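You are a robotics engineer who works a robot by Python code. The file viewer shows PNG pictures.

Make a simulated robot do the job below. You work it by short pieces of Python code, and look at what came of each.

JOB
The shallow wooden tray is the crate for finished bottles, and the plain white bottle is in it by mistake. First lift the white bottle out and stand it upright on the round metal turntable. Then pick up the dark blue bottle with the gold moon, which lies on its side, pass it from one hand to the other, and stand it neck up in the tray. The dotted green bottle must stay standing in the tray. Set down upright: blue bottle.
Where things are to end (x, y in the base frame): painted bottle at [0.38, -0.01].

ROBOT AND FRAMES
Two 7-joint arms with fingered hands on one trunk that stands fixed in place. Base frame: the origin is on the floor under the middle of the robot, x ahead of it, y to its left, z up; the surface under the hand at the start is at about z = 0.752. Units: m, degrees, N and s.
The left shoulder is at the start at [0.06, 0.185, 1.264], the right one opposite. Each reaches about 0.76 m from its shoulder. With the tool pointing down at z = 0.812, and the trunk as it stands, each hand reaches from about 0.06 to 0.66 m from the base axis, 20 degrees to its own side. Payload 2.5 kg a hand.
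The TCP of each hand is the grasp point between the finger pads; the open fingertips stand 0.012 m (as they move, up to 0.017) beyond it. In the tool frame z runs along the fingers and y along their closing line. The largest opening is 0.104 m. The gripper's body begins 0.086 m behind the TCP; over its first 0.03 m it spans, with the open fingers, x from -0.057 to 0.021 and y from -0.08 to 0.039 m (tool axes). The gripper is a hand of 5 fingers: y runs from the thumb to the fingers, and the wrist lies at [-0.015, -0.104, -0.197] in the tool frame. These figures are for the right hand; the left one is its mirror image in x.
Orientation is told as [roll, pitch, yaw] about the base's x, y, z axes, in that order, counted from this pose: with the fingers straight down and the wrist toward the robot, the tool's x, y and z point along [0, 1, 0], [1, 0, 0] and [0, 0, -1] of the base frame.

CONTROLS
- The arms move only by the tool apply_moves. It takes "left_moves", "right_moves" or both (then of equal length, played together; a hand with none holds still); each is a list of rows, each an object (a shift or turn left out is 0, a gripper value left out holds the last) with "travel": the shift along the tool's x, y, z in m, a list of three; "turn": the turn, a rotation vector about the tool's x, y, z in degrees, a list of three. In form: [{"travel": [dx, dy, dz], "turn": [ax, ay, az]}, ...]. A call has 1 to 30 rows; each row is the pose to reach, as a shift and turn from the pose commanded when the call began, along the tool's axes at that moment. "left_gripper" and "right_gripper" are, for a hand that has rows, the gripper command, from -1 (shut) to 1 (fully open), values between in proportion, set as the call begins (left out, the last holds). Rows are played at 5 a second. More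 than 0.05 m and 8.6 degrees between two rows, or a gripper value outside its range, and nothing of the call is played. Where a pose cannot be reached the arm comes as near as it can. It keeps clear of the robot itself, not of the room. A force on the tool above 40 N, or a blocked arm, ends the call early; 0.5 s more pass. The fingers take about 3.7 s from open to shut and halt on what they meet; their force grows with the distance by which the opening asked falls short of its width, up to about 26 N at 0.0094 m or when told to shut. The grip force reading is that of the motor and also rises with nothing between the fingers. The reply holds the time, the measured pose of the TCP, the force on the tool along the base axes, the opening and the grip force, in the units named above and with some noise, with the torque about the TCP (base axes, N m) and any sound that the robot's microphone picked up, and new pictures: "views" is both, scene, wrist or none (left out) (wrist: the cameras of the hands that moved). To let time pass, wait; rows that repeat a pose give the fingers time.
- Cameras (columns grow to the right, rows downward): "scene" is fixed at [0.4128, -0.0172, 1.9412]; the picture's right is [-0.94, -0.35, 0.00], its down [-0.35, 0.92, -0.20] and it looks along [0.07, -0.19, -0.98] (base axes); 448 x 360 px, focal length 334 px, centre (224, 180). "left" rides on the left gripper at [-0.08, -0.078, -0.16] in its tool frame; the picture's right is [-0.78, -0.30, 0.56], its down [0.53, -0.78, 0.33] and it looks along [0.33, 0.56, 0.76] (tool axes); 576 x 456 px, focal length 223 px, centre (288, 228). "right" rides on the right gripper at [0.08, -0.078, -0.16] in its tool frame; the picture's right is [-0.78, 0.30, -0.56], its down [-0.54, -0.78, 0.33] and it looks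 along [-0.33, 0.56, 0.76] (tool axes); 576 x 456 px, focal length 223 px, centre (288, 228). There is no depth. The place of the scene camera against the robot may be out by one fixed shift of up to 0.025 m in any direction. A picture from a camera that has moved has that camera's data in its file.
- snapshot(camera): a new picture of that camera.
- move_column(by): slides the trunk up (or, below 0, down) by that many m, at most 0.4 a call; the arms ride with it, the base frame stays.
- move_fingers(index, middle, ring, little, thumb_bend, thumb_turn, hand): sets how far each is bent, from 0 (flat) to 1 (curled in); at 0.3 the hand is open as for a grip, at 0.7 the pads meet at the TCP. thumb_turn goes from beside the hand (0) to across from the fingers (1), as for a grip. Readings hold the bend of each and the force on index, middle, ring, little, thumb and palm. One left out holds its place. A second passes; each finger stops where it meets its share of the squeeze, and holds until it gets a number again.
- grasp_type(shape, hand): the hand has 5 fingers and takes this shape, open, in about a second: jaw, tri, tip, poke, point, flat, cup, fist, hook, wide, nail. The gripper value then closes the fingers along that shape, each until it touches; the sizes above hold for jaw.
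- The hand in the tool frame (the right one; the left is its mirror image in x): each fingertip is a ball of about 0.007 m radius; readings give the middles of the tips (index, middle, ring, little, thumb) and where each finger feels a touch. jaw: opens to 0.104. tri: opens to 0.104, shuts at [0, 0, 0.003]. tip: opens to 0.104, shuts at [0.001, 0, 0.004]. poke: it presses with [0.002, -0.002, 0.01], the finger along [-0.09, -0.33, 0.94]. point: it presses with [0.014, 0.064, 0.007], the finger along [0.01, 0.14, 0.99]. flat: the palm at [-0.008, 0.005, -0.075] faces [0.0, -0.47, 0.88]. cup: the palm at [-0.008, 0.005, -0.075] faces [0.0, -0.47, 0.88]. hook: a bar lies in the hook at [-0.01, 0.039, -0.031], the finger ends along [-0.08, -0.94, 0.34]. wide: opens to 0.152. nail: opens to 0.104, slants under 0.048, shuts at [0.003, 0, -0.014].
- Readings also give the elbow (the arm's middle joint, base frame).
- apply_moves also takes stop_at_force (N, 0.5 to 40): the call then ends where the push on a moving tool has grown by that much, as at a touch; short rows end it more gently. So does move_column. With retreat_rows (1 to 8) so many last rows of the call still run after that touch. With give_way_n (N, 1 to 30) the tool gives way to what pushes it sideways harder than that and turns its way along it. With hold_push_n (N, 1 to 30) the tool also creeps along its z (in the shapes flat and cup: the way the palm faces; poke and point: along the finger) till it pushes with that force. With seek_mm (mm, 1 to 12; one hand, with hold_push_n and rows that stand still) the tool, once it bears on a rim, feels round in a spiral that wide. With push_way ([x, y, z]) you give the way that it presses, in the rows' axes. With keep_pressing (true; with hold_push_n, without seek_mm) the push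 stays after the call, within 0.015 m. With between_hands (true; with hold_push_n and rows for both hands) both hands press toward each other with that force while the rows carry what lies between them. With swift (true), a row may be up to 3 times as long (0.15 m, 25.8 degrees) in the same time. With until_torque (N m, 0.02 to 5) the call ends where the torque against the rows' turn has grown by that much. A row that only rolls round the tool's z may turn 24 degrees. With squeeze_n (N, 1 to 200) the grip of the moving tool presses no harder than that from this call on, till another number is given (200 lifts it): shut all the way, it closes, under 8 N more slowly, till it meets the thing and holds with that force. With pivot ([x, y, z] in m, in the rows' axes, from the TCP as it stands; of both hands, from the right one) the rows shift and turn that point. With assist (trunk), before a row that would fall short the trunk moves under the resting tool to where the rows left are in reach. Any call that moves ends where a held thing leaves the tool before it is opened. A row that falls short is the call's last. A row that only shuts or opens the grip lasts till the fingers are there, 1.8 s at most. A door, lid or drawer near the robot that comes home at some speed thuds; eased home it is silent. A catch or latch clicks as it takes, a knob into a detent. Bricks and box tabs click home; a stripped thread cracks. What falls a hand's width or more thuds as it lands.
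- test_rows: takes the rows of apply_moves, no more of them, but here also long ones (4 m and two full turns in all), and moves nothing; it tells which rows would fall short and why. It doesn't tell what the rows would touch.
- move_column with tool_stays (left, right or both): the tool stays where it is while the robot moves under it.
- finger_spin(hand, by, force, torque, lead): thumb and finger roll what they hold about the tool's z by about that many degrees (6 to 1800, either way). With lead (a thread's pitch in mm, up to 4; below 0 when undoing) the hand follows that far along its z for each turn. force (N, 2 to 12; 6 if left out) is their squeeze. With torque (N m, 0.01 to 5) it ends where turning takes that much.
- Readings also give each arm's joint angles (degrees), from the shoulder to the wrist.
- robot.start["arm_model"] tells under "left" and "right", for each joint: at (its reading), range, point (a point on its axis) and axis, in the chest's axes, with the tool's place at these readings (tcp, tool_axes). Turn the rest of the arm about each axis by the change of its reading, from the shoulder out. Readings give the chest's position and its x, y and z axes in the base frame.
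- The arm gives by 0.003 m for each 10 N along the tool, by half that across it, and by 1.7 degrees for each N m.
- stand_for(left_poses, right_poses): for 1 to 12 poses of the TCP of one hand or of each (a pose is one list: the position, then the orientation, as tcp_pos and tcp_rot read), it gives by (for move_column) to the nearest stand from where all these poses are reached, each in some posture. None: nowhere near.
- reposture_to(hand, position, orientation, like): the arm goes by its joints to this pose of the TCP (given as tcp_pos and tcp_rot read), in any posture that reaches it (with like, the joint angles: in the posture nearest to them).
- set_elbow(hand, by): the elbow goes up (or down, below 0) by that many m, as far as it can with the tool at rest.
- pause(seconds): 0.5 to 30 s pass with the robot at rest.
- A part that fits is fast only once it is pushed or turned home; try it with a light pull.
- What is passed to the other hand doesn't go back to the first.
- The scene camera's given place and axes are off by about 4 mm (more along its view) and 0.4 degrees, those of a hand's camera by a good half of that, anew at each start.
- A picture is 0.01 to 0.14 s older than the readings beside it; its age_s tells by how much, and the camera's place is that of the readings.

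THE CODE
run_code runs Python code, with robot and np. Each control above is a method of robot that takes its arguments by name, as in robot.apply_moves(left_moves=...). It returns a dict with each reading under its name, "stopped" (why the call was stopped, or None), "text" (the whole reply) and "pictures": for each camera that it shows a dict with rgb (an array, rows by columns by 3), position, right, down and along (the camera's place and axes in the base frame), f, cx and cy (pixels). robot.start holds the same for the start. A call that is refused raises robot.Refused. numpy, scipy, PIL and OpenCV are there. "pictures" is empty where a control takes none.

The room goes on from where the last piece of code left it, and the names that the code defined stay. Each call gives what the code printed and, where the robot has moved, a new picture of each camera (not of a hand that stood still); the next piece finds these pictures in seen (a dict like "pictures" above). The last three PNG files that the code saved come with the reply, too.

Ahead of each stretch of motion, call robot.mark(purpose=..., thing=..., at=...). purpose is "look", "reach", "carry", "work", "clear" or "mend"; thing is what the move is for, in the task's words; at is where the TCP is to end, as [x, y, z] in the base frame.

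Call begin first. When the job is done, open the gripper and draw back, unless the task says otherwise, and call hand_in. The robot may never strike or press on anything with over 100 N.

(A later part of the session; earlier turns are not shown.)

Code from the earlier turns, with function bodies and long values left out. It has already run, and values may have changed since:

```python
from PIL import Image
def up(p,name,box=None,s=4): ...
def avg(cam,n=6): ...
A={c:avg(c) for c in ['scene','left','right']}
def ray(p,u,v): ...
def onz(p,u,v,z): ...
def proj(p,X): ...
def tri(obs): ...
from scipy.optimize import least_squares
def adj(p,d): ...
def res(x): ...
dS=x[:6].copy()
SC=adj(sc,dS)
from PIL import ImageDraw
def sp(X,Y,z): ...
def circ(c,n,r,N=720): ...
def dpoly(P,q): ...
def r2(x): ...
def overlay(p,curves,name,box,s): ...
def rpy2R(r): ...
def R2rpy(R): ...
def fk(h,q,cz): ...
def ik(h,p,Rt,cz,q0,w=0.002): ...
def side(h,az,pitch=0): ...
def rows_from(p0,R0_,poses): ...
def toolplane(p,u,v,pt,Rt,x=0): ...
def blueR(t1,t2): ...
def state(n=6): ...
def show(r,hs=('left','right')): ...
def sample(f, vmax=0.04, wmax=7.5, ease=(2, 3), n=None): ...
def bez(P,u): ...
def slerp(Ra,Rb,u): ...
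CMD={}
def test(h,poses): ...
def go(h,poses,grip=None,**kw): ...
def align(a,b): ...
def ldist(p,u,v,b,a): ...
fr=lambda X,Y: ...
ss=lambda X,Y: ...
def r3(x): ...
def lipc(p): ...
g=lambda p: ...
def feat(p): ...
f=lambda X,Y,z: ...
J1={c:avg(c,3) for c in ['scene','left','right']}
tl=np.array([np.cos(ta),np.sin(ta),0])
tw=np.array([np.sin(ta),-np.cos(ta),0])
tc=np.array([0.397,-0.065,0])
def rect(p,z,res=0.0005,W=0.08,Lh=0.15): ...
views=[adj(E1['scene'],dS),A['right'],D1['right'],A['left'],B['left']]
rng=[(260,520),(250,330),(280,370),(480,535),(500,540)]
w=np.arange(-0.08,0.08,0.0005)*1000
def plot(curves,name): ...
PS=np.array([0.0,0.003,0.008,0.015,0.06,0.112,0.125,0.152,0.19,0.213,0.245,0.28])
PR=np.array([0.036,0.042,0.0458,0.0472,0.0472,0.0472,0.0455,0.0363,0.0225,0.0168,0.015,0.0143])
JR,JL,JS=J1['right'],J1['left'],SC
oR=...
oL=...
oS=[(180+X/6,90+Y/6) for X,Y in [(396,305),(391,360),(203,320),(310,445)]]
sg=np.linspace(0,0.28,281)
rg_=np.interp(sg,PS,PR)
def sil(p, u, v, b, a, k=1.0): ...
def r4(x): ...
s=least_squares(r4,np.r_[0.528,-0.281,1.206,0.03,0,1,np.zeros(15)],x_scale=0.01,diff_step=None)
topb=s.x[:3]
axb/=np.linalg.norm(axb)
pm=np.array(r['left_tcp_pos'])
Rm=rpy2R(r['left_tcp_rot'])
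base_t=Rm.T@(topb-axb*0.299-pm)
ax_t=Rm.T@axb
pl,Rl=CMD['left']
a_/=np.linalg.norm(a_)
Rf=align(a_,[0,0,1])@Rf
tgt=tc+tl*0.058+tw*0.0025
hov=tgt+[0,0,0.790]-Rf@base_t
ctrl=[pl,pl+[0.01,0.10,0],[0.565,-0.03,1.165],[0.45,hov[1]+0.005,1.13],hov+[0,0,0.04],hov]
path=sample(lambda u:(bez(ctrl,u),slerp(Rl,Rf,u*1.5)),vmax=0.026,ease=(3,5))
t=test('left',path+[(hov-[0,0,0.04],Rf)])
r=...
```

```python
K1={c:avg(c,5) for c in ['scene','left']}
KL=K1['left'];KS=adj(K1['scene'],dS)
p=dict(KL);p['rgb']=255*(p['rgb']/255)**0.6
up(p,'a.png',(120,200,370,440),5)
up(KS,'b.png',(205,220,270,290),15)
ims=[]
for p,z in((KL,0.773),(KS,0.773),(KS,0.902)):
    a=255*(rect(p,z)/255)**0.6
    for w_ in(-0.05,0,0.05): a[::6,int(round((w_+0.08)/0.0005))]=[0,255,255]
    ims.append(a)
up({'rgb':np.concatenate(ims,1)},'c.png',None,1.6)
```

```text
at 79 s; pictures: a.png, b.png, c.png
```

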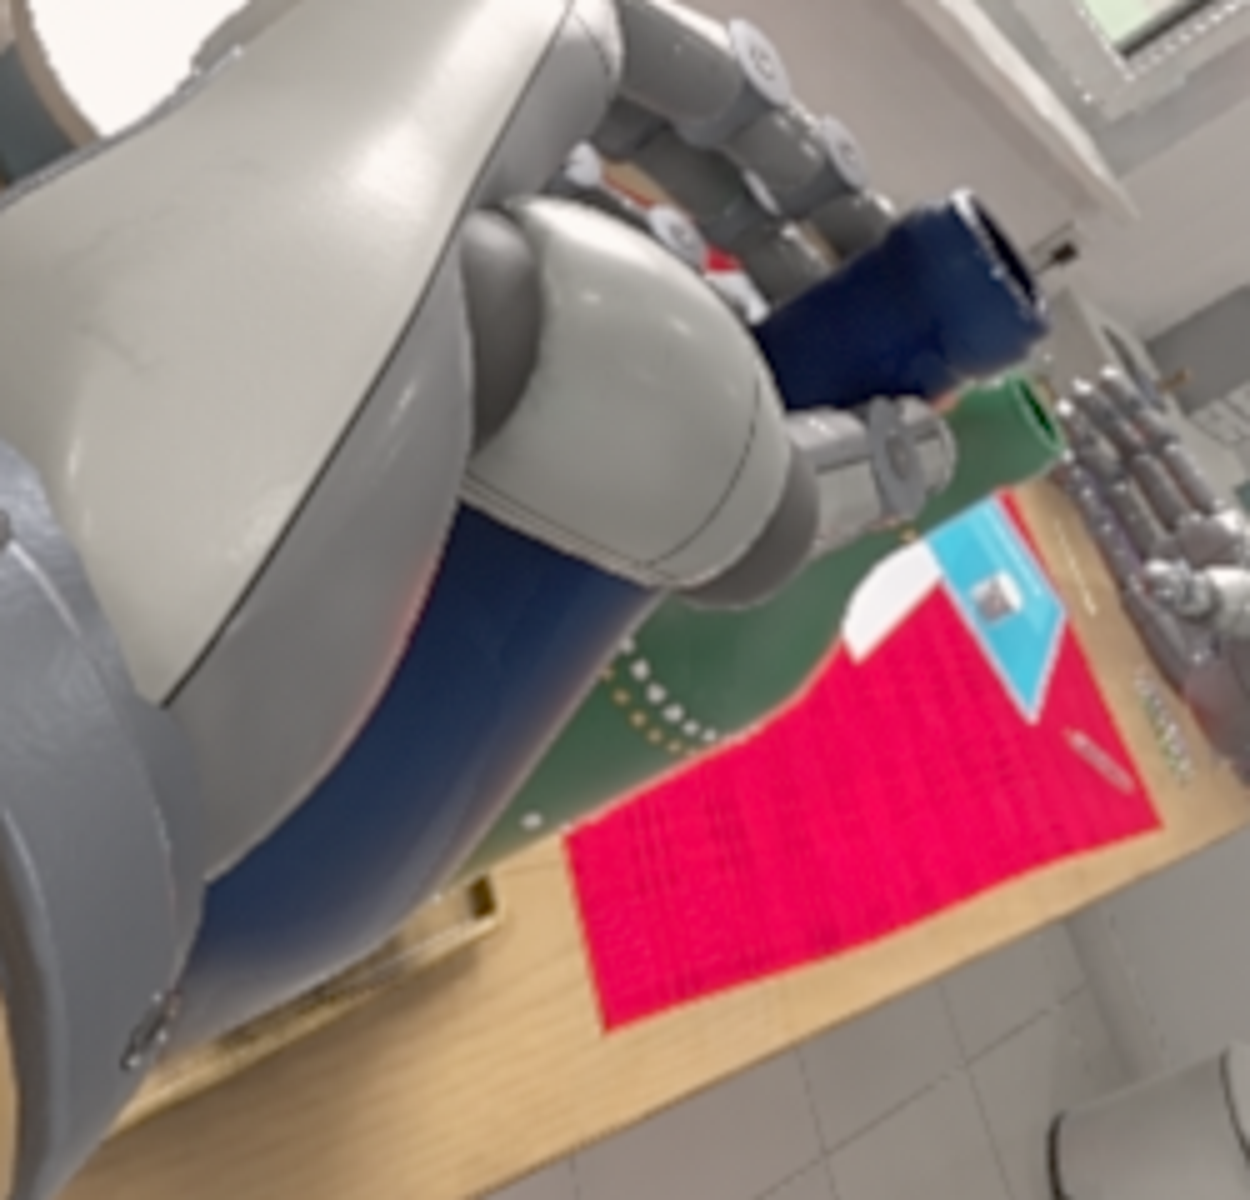

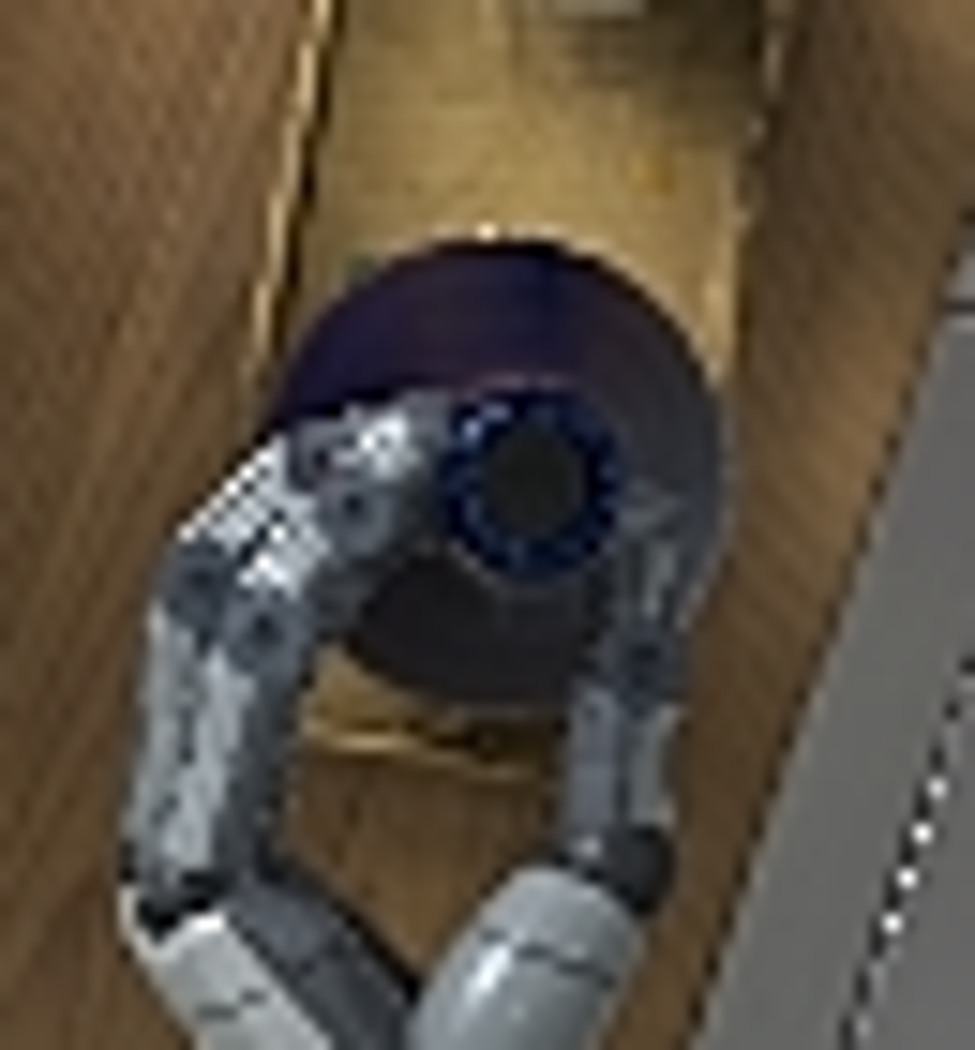

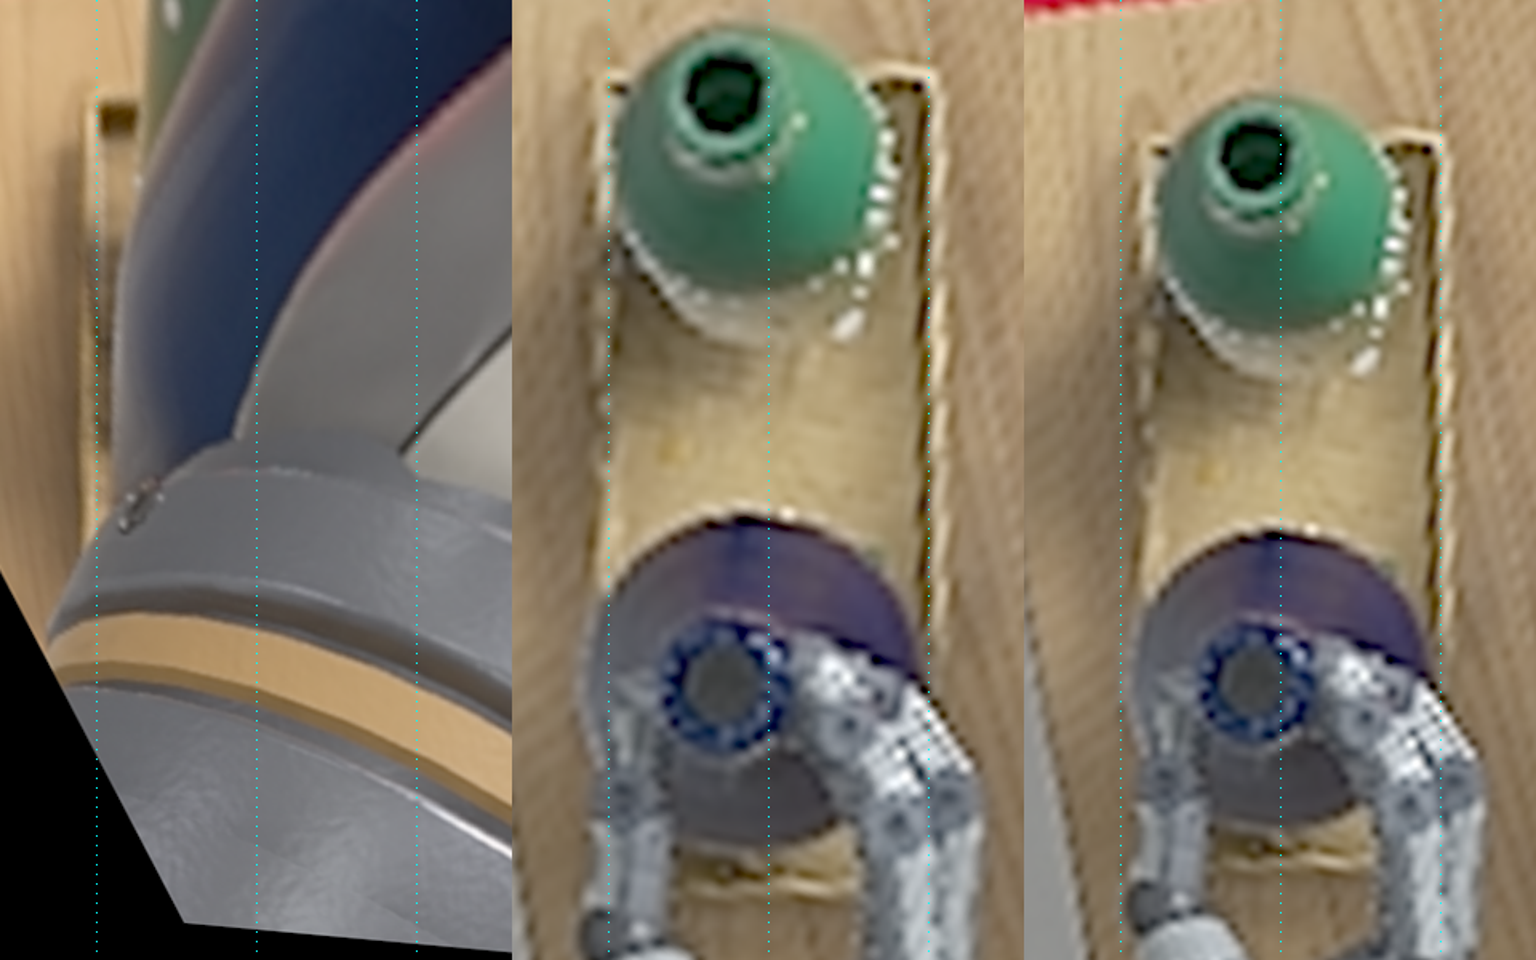

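```python
wl=lambda X:np.round([(X-tc)@tw,(X-tc)@tl],4)
print('cam',wl(np.array(KL['position'])),KL['position'])
P=np.array([onz(KS,205+X/15,220+Y/15,0.902)[:2] for X,Y in [(272,405),(330,305),(400,260),(490,240),(600,262),(680,330),(722,410),(730,490),(340,650),(420,695),(520,705)]])
s=least_squares(lambda x:np.linalg.norm(P-x[:2],axis=1)-x[2],[0.387,0,0.047]);print(s.x,np.round(s.fun,4))
cb=np.r_[s.x[:2],0.902];ct=onz(KS,205+528/15,220+480/15,1.088);print('body',wl(cb),'top',wl(ct),ct)
a_=(ct-cb)/np.linalg.norm(ct-cb);foot=cb-a_*0.105;print('axis',a_,'foot',wl(foot),foot)
```

```text
cam [-0.0525  0.2421] [0.3025 0.164  1.1257]
[ 0.38546501 -0.00411526  0.04689749] [ 0.0005  0.0004 -0.0005 -0.0007  0.     -0.      0.0005  0.0004  0.0005
 -0.0002 -0.0008]
body [-0.0006  0.062 ] top [0.0011 0.0611] [ 0.38727708 -0.00462359  1.088     ]
axis [ 0.00974184 -0.0027328   0.99994881] foot [-0.0015  0.0624] [ 0.38444211 -0.00382832  0.79700537]
at 79 s; pictures: none, as the robot has not moved
```

```python
pl,Rl=CMD['left'];dl=tw*0.0027-tl*0.003
robot.mark(purpose='carry',thing='blue bottle',at=(pl+dl-[0,0,0.033]).tolist())
path=[(pl+dl*min(1,i/2)-[0,0,d],Rl) for i,d in enumerate([0.004,0.008,0.012,0.016,0.020,0.024,0.027,0.030,0.032,0.034,0.036,0.038,0.040,0.042],1)]
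r=go('left',path,stop_at_force=4)
K2={c:avg(c,4) for c in ['scene','left']}
ims=[]
for p,z in((K2['left'],0.773),(adj(K2['scene'],dS),0.773),(adj(K2['scene'],dS),0.87)):
    a=255*(rect(p,z)/255)**0.6
    for w_ in(-0.05,0,0.05): a[::6,int(round((w_+0.08)/0.0005))]=[0,255,255]
    ims.append(a)
up({'rgb':np.concatenate(ims,1)},'c.png',None,1.6);up(K2['scene'],'b.png',(205,220,270,290),15)
```

```text
stopped None t 82.5 chest [-0.0001, -0.0005, 1.1925]
  left_tcp_pos [0.3891, -0.0024, 1.0205]
  left_tcp_rot [-94.2, -3.5, 0.6]
  left_force [-0.5, 1.4, 1.1]
  left_ft_torque [-0.02, -0.11, 0.01]
  left_gripper_width 0.0171
  left_finger_force 25.8
  left_shape jaw
  left_bend [0.63, 0.64, 0.64, 0.67, 0.59, 1.0]
  left_finger forces [12.3, 8.7, 4.0, 0.6, 25.2, 0.0]
  left_fingertips [[-0.0058, 0.0159, 0.0041], [0.0115, 0.0147, 0.0036], [0.0278, 0.0153, 0.0006], [0.0442, 0.0118, -0.0115], [-0.0007, -0.0228, 0.0035]]
  left_touch [[-0.0054, 0.0117, 0.0044], [0.0107, 0.0109, 0.0035], [0.0276, 0.011, 0.0012], [0.0446, 0.007, -0.0093], [0.0001, -0.0187, 0.0035]]
  left_joint angles [8.1, 48.0, -41.8, 118.5, 7.6, 8.0, 122.4]
  left_elbow [0.1048, 0.3786, 1.0058]
  left joints allow a turn about the tool's z of [350.0, -50.0]
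  cmd [ 0.3888 -0.0048  1.0182] rot err [-0.15 -0.46 -0.36]
at 83 s; pictures: scene, left, c.png, b.png
```

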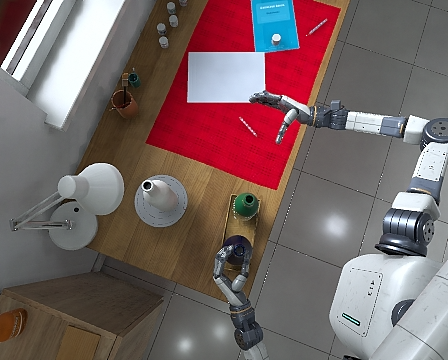

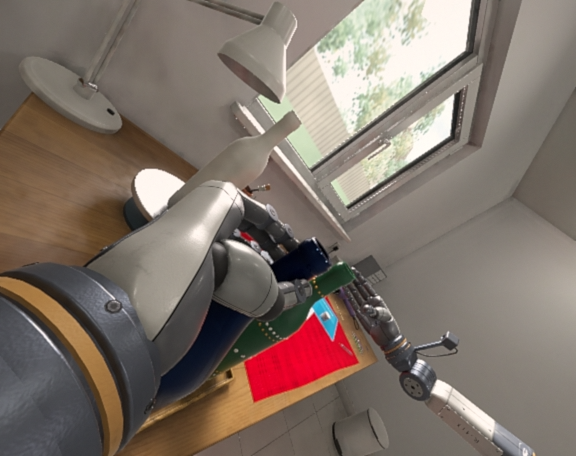

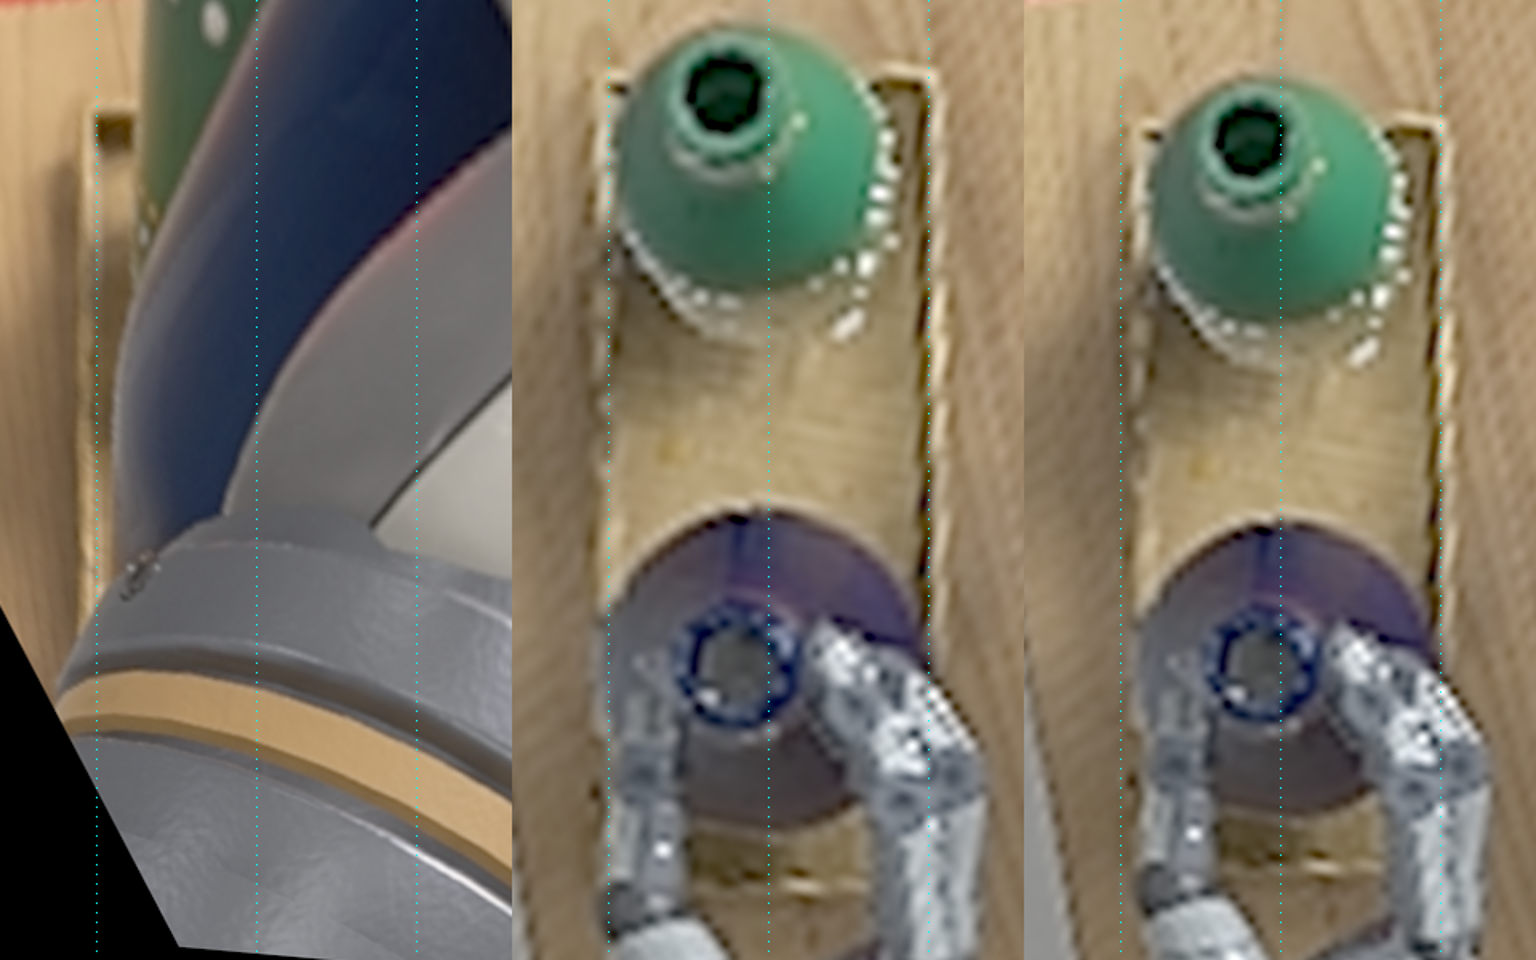

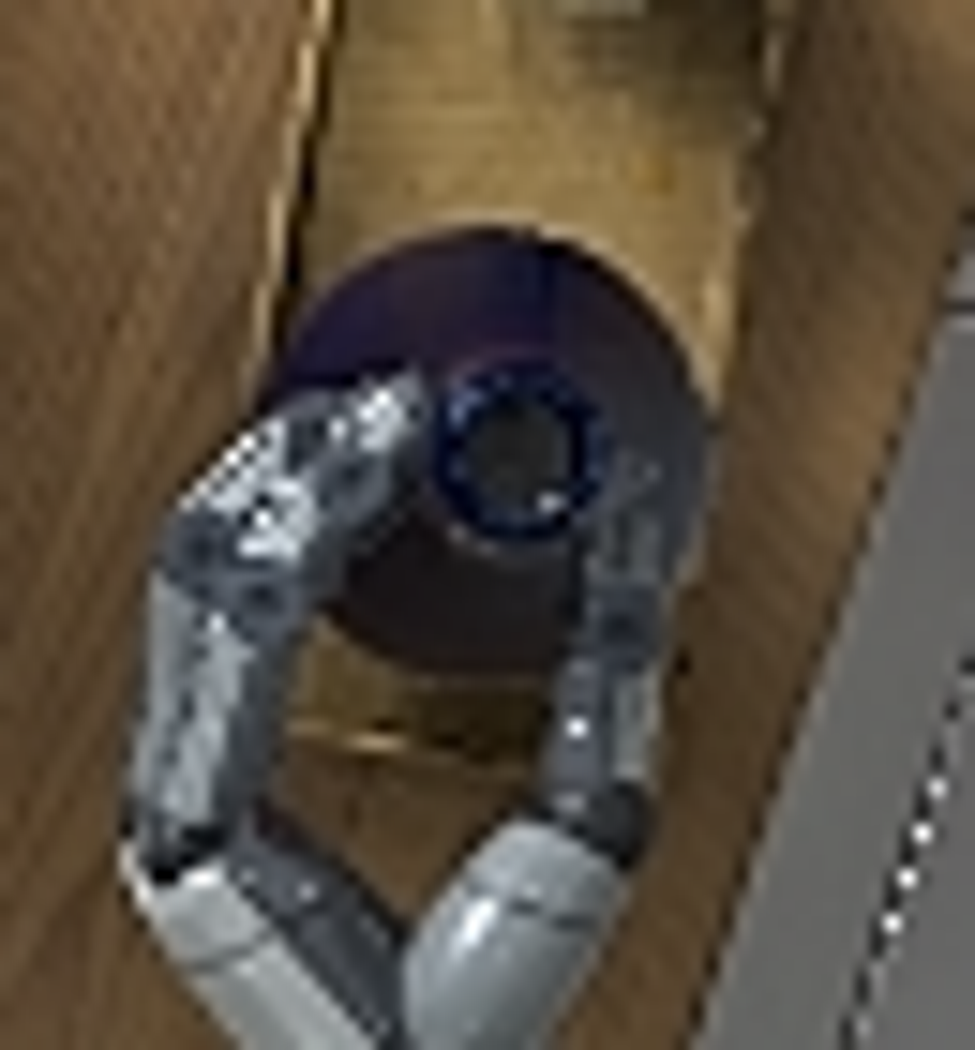

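```python
pl,Rl=CMD['left']
r=go('left',[(pl-[0,0,d],Rl) for d in (0.0015,0.003,0.0045)],stop_at_force=3)
```

```text
stopped stopped in row 3 (left hand): the force on the tool changed by as much as was asked; the commanded pose now lies on the row's line, as far along as the tool got t 83.6 chest [-0.0001, -0.0006, 1.1923]
  left_tcp_pos [0.3894, -0.0026, 1.0205]
  left_tcp_rot [-94.1, -3.4, 0.6]
  left_force [0.3, 0.6, 1.6]
  left_ft_torque [0.01, -0.14, 0.01]
  left_gripper_width 0.0171
  left_finger_force 26.3
  left_shape jaw
  left_bend [0.63, 0.64, 0.64, 0.67, 0.58, 1.0]
  left_finger forces [12.5, 9.2, 4.2, 0.8, 26.8, 0.0]
  left_fingertips [[-0.0058, 0.0159, 0.0041], [0.0115, 0.0147, 0.0036], [0.0278, 0.0153, 0.0006], [0.0442, 0.0118, -0.0115], [-0.0007, -0.0228, 0.0035]]
  left_touch [[-0.007, 0.0116, 0.0047], [0.0111, 0.0108, 0.0045], [0.028, 0.0101, 0.0012], [0.0446, 0.0075, -0.0102], [-0.0001, -0.018, 0.0034]]
  left_joint angles [8.2, 48.0, -41.8, 118.7, 7.7, 7.6, 122.3]
  left_elbow [0.1048, 0.3786, 1.0058]
  left joints allow a turn about the tool's z of [350.0, -50.0]
  stopped in row 3 (left hand) the force on the tool changed by as much as was asked; the commanded pose now lies on the row's line, as far along as the tool got
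  cmd [ 0.3894 -0.0026  1.0205] rot err [0. 0. 0.]
at 84 s; pictures: scene
```

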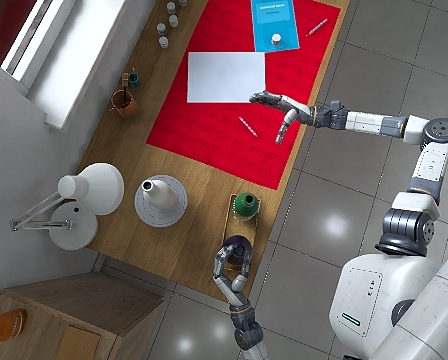

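```python
pl,Rl=CMD['left'];pe=pl+np.array([0.01,0.15,0.04])
path=sample(lambda u:(bez([pl,pl+[0,0.07,0.005],pe],u),Rl),vmax=0.03,ease=(2,2))
t=test('left',path)
robot.mark(purpose='clear',thing='blue bottle',at=pe.tolist())
r=go('left',[(pl,Rl)],grip=0.6)
if 'every row' in t['text'] and r['left_gripper_width']>0.05 and max(r['left_finger forces'])<0.5:
    r=go('left',path,grip=1)
```

```text
8 rows: every row is in reach
left fingertips at the last pose, as now bent (base frame): [[0.414, 0.144, 1.066], [0.414, 0.143, 1.049], [0.415, 0.144, 1.032], [0.412, 0.156, 1.015], [0.375, 0.144, 1.059]]
stopped None t 85.8 chest [0.0001, -0.0007, 1.1923]
  left_tcp_pos [0.3896, -0.0038, 1.0185]
  left_tcp_rot [-94.1, -3.5, 0.5]
  left_force [-0.4, -0.6, 0.6]
  left_mean force [0.0, 0.17, 0.45]
  left_ft_torque [-0.01, 0.01, 0.0]
  left_gripper_width 0.082
  left_finger_force 0.0
  left_shape jaw
  left_bend [0.38, 0.38, 0.38, 0.4, 0.39, 0.99]
  left_finger forces [0.1, 0.0, 0.0, 0.1, 0.1, 0.1]
  left_fingertips [[-0.0062, 0.0488, 0.0039], [0.0111, 0.0484, 0.004], [0.0273, 0.0491, 0.0], [0.0423, 0.047, -0.0141], [-0.001, -0.05, 0.0035]]
  left_joint angles [8.1, 47.9, -41.8, 118.3, 7.6, 8.0, 122.1]
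  left_elbow [0.0992, 0.3755, 1.0054]
  left joints allow a turn about the tool's z of [350.0, -50.0]
  cmd [ 0.3894 -0.0026  1.0205] rot err [ 0.  -0.1 -0.1]
stopped None t 87.7 chest [0.0001, -0.0007, 1.1923]
  left_tcp_pos [0.3991, 0.1481, 1.0592]
  left_tcp_rot [-94.2, -2.8, 0.7]
  left_force [-0.3, -0.6, 0.5]
  left_ft_torque [0.01, 0.03, 0.06]
  left_gripper_width 0.1041
  left_finger_force 0.1
  left_shape jaw
  left_bend [0.3, 0.3, 0.3, 0.33, 0.3, 0.97]
  left_finger forces [0.0, 0.0, 0.0, 0.0, 0.1, 0.0]
  left_fingertips [[-0.0061, 0.0584, 0.003], [0.0104, 0.059, 0.0038], [0.0266, 0.0598, 0.0015], [0.0437, 0.0539, -0.0176], [-0.0001, -0.0591, 0.0022]]
  left_joint angles [-2.2, 77.2, -26.5, 112.7, 22.3, 33.6, 130.6]
  left_elbow [0.0755, 0.4464, 1.1231]
  left joints allow a turn about the tool's z of [120.0, -20.0]
  cmd [0.3994 0.1474 1.0605] rot err [-0.11  0.6   0.09]
at 88 s; pictures: scene, left
```

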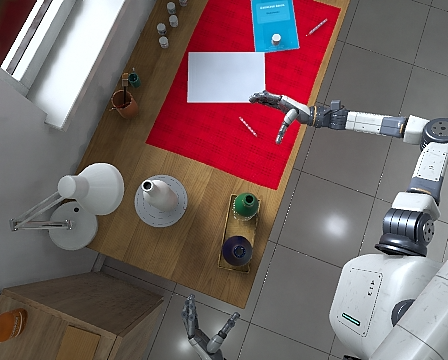

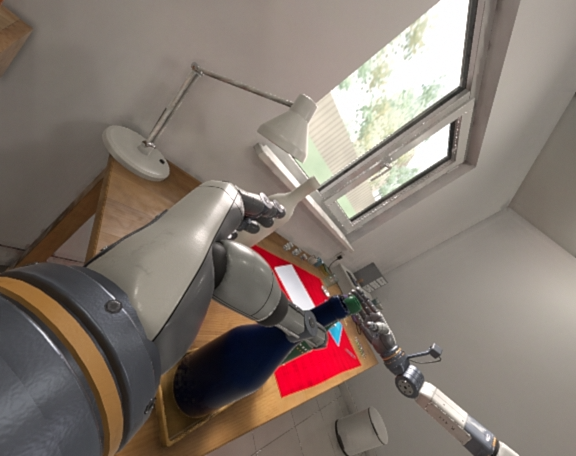

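```python
Z={c:avg(c,5) for c in ['scene','left']}
im=np.concatenate([A['scene']['rgb'][0:300,40:350],Z['scene']['rgb'][0:300,40:350]],1);up({'rgb':im},'a.png',None,2.5)
c_=np.array([0.387,-0.007,0.755])
p=adj(Z['scene'],dS);p['rgb']=255*(p['rgb']/255)**0.6
overlay(p,[circ(c_+[0,0,0.112],[0,0,1],0.047,60),circ(c_+[0,0,0.295],[0,0,1],0.016,60)],'b.png',(205,220,270,290),13)
p=dict(Z['left']);p['rgb']=255*(p['rgb']/255)**0.6
overlay(p,[circ(c_+[0,0,s_],[0,0,1],r_,60) for s_,r_ in ((0.012,0.047),(0.112,0.047),(0.295,0.015))],'c.png',(140,270,380,456),5)
print('white top',onz(SC,147.3,185.5,1.108))
```

```text
white top [ 0.66484885 -0.07672306  1.108     ]
at 88 s; pictures: a.png, b.png, c.png
```

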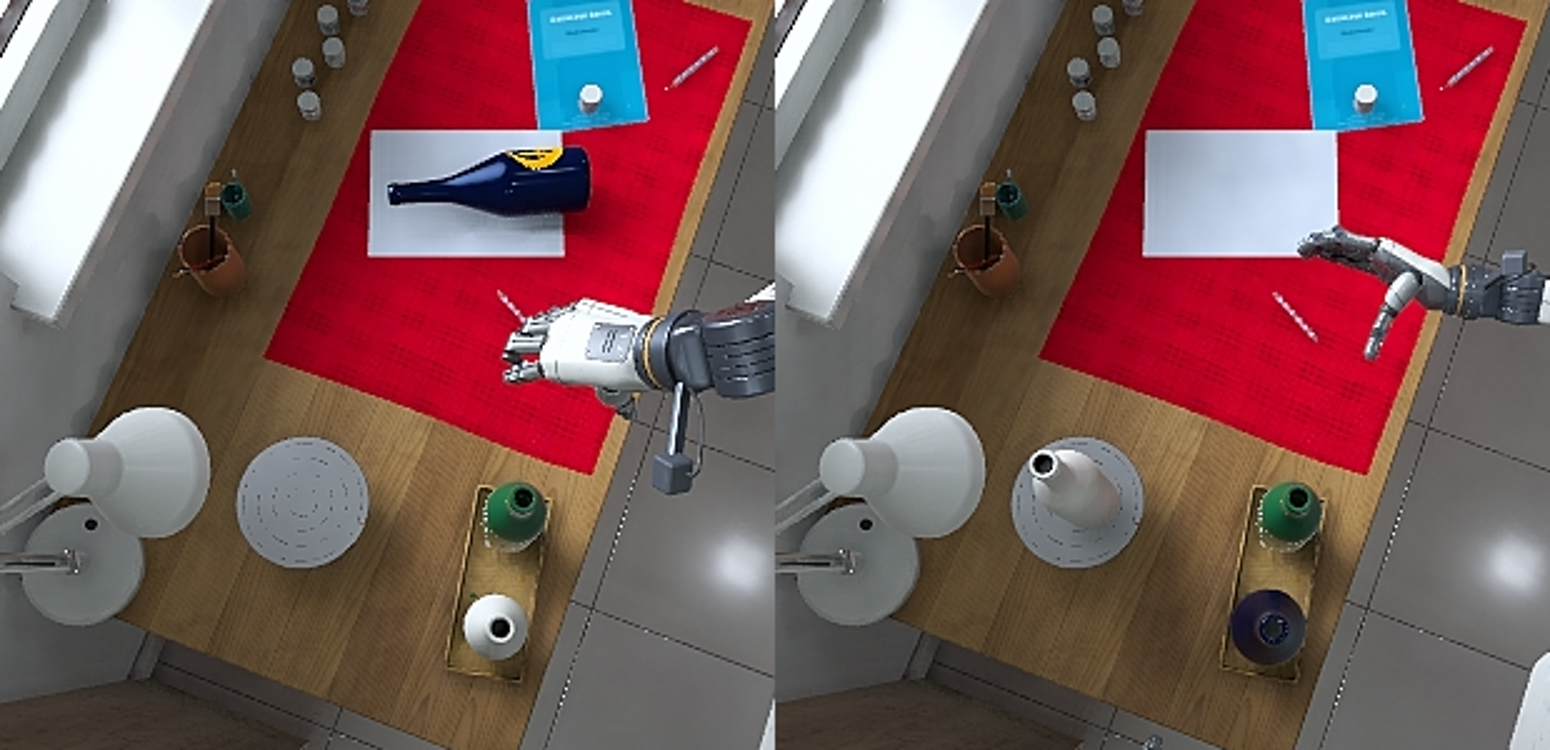

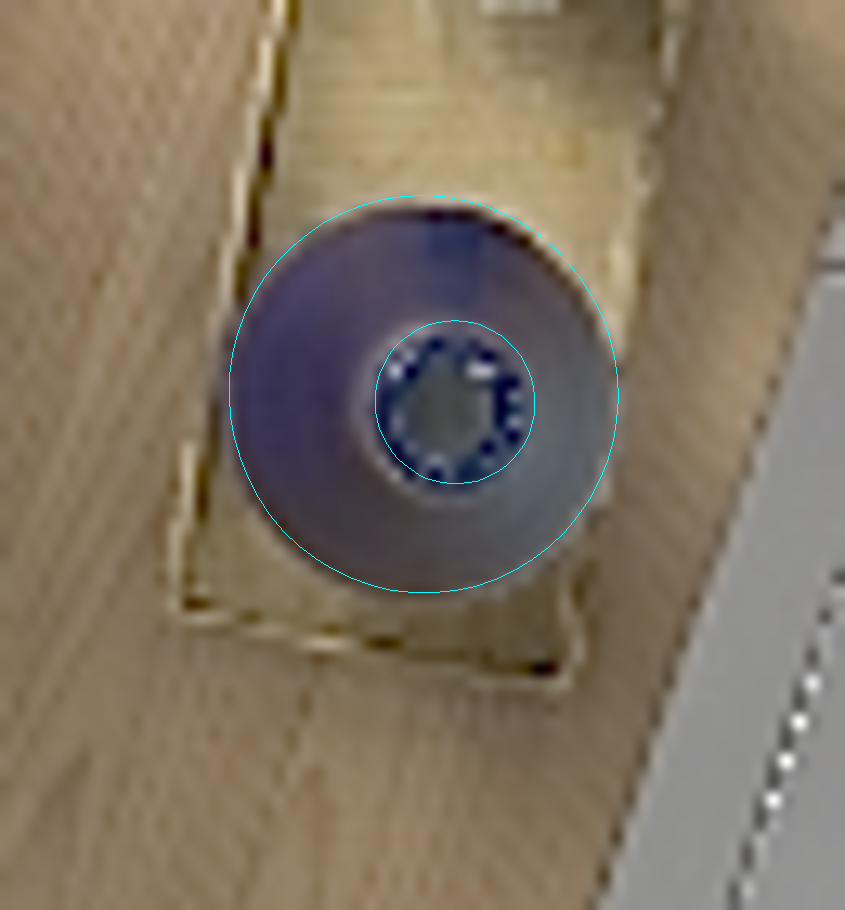

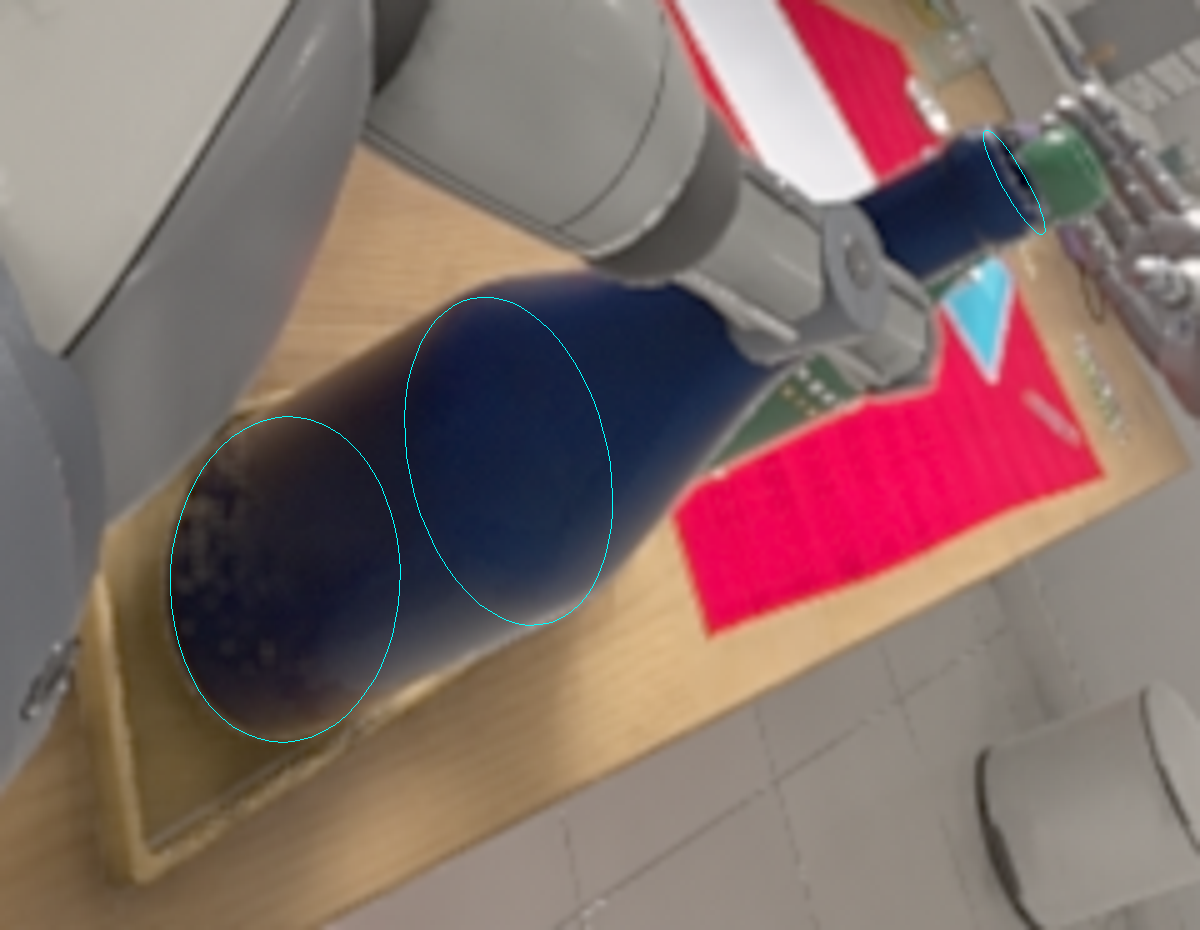

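Request:
hand_in()

```text
Handed in.
```

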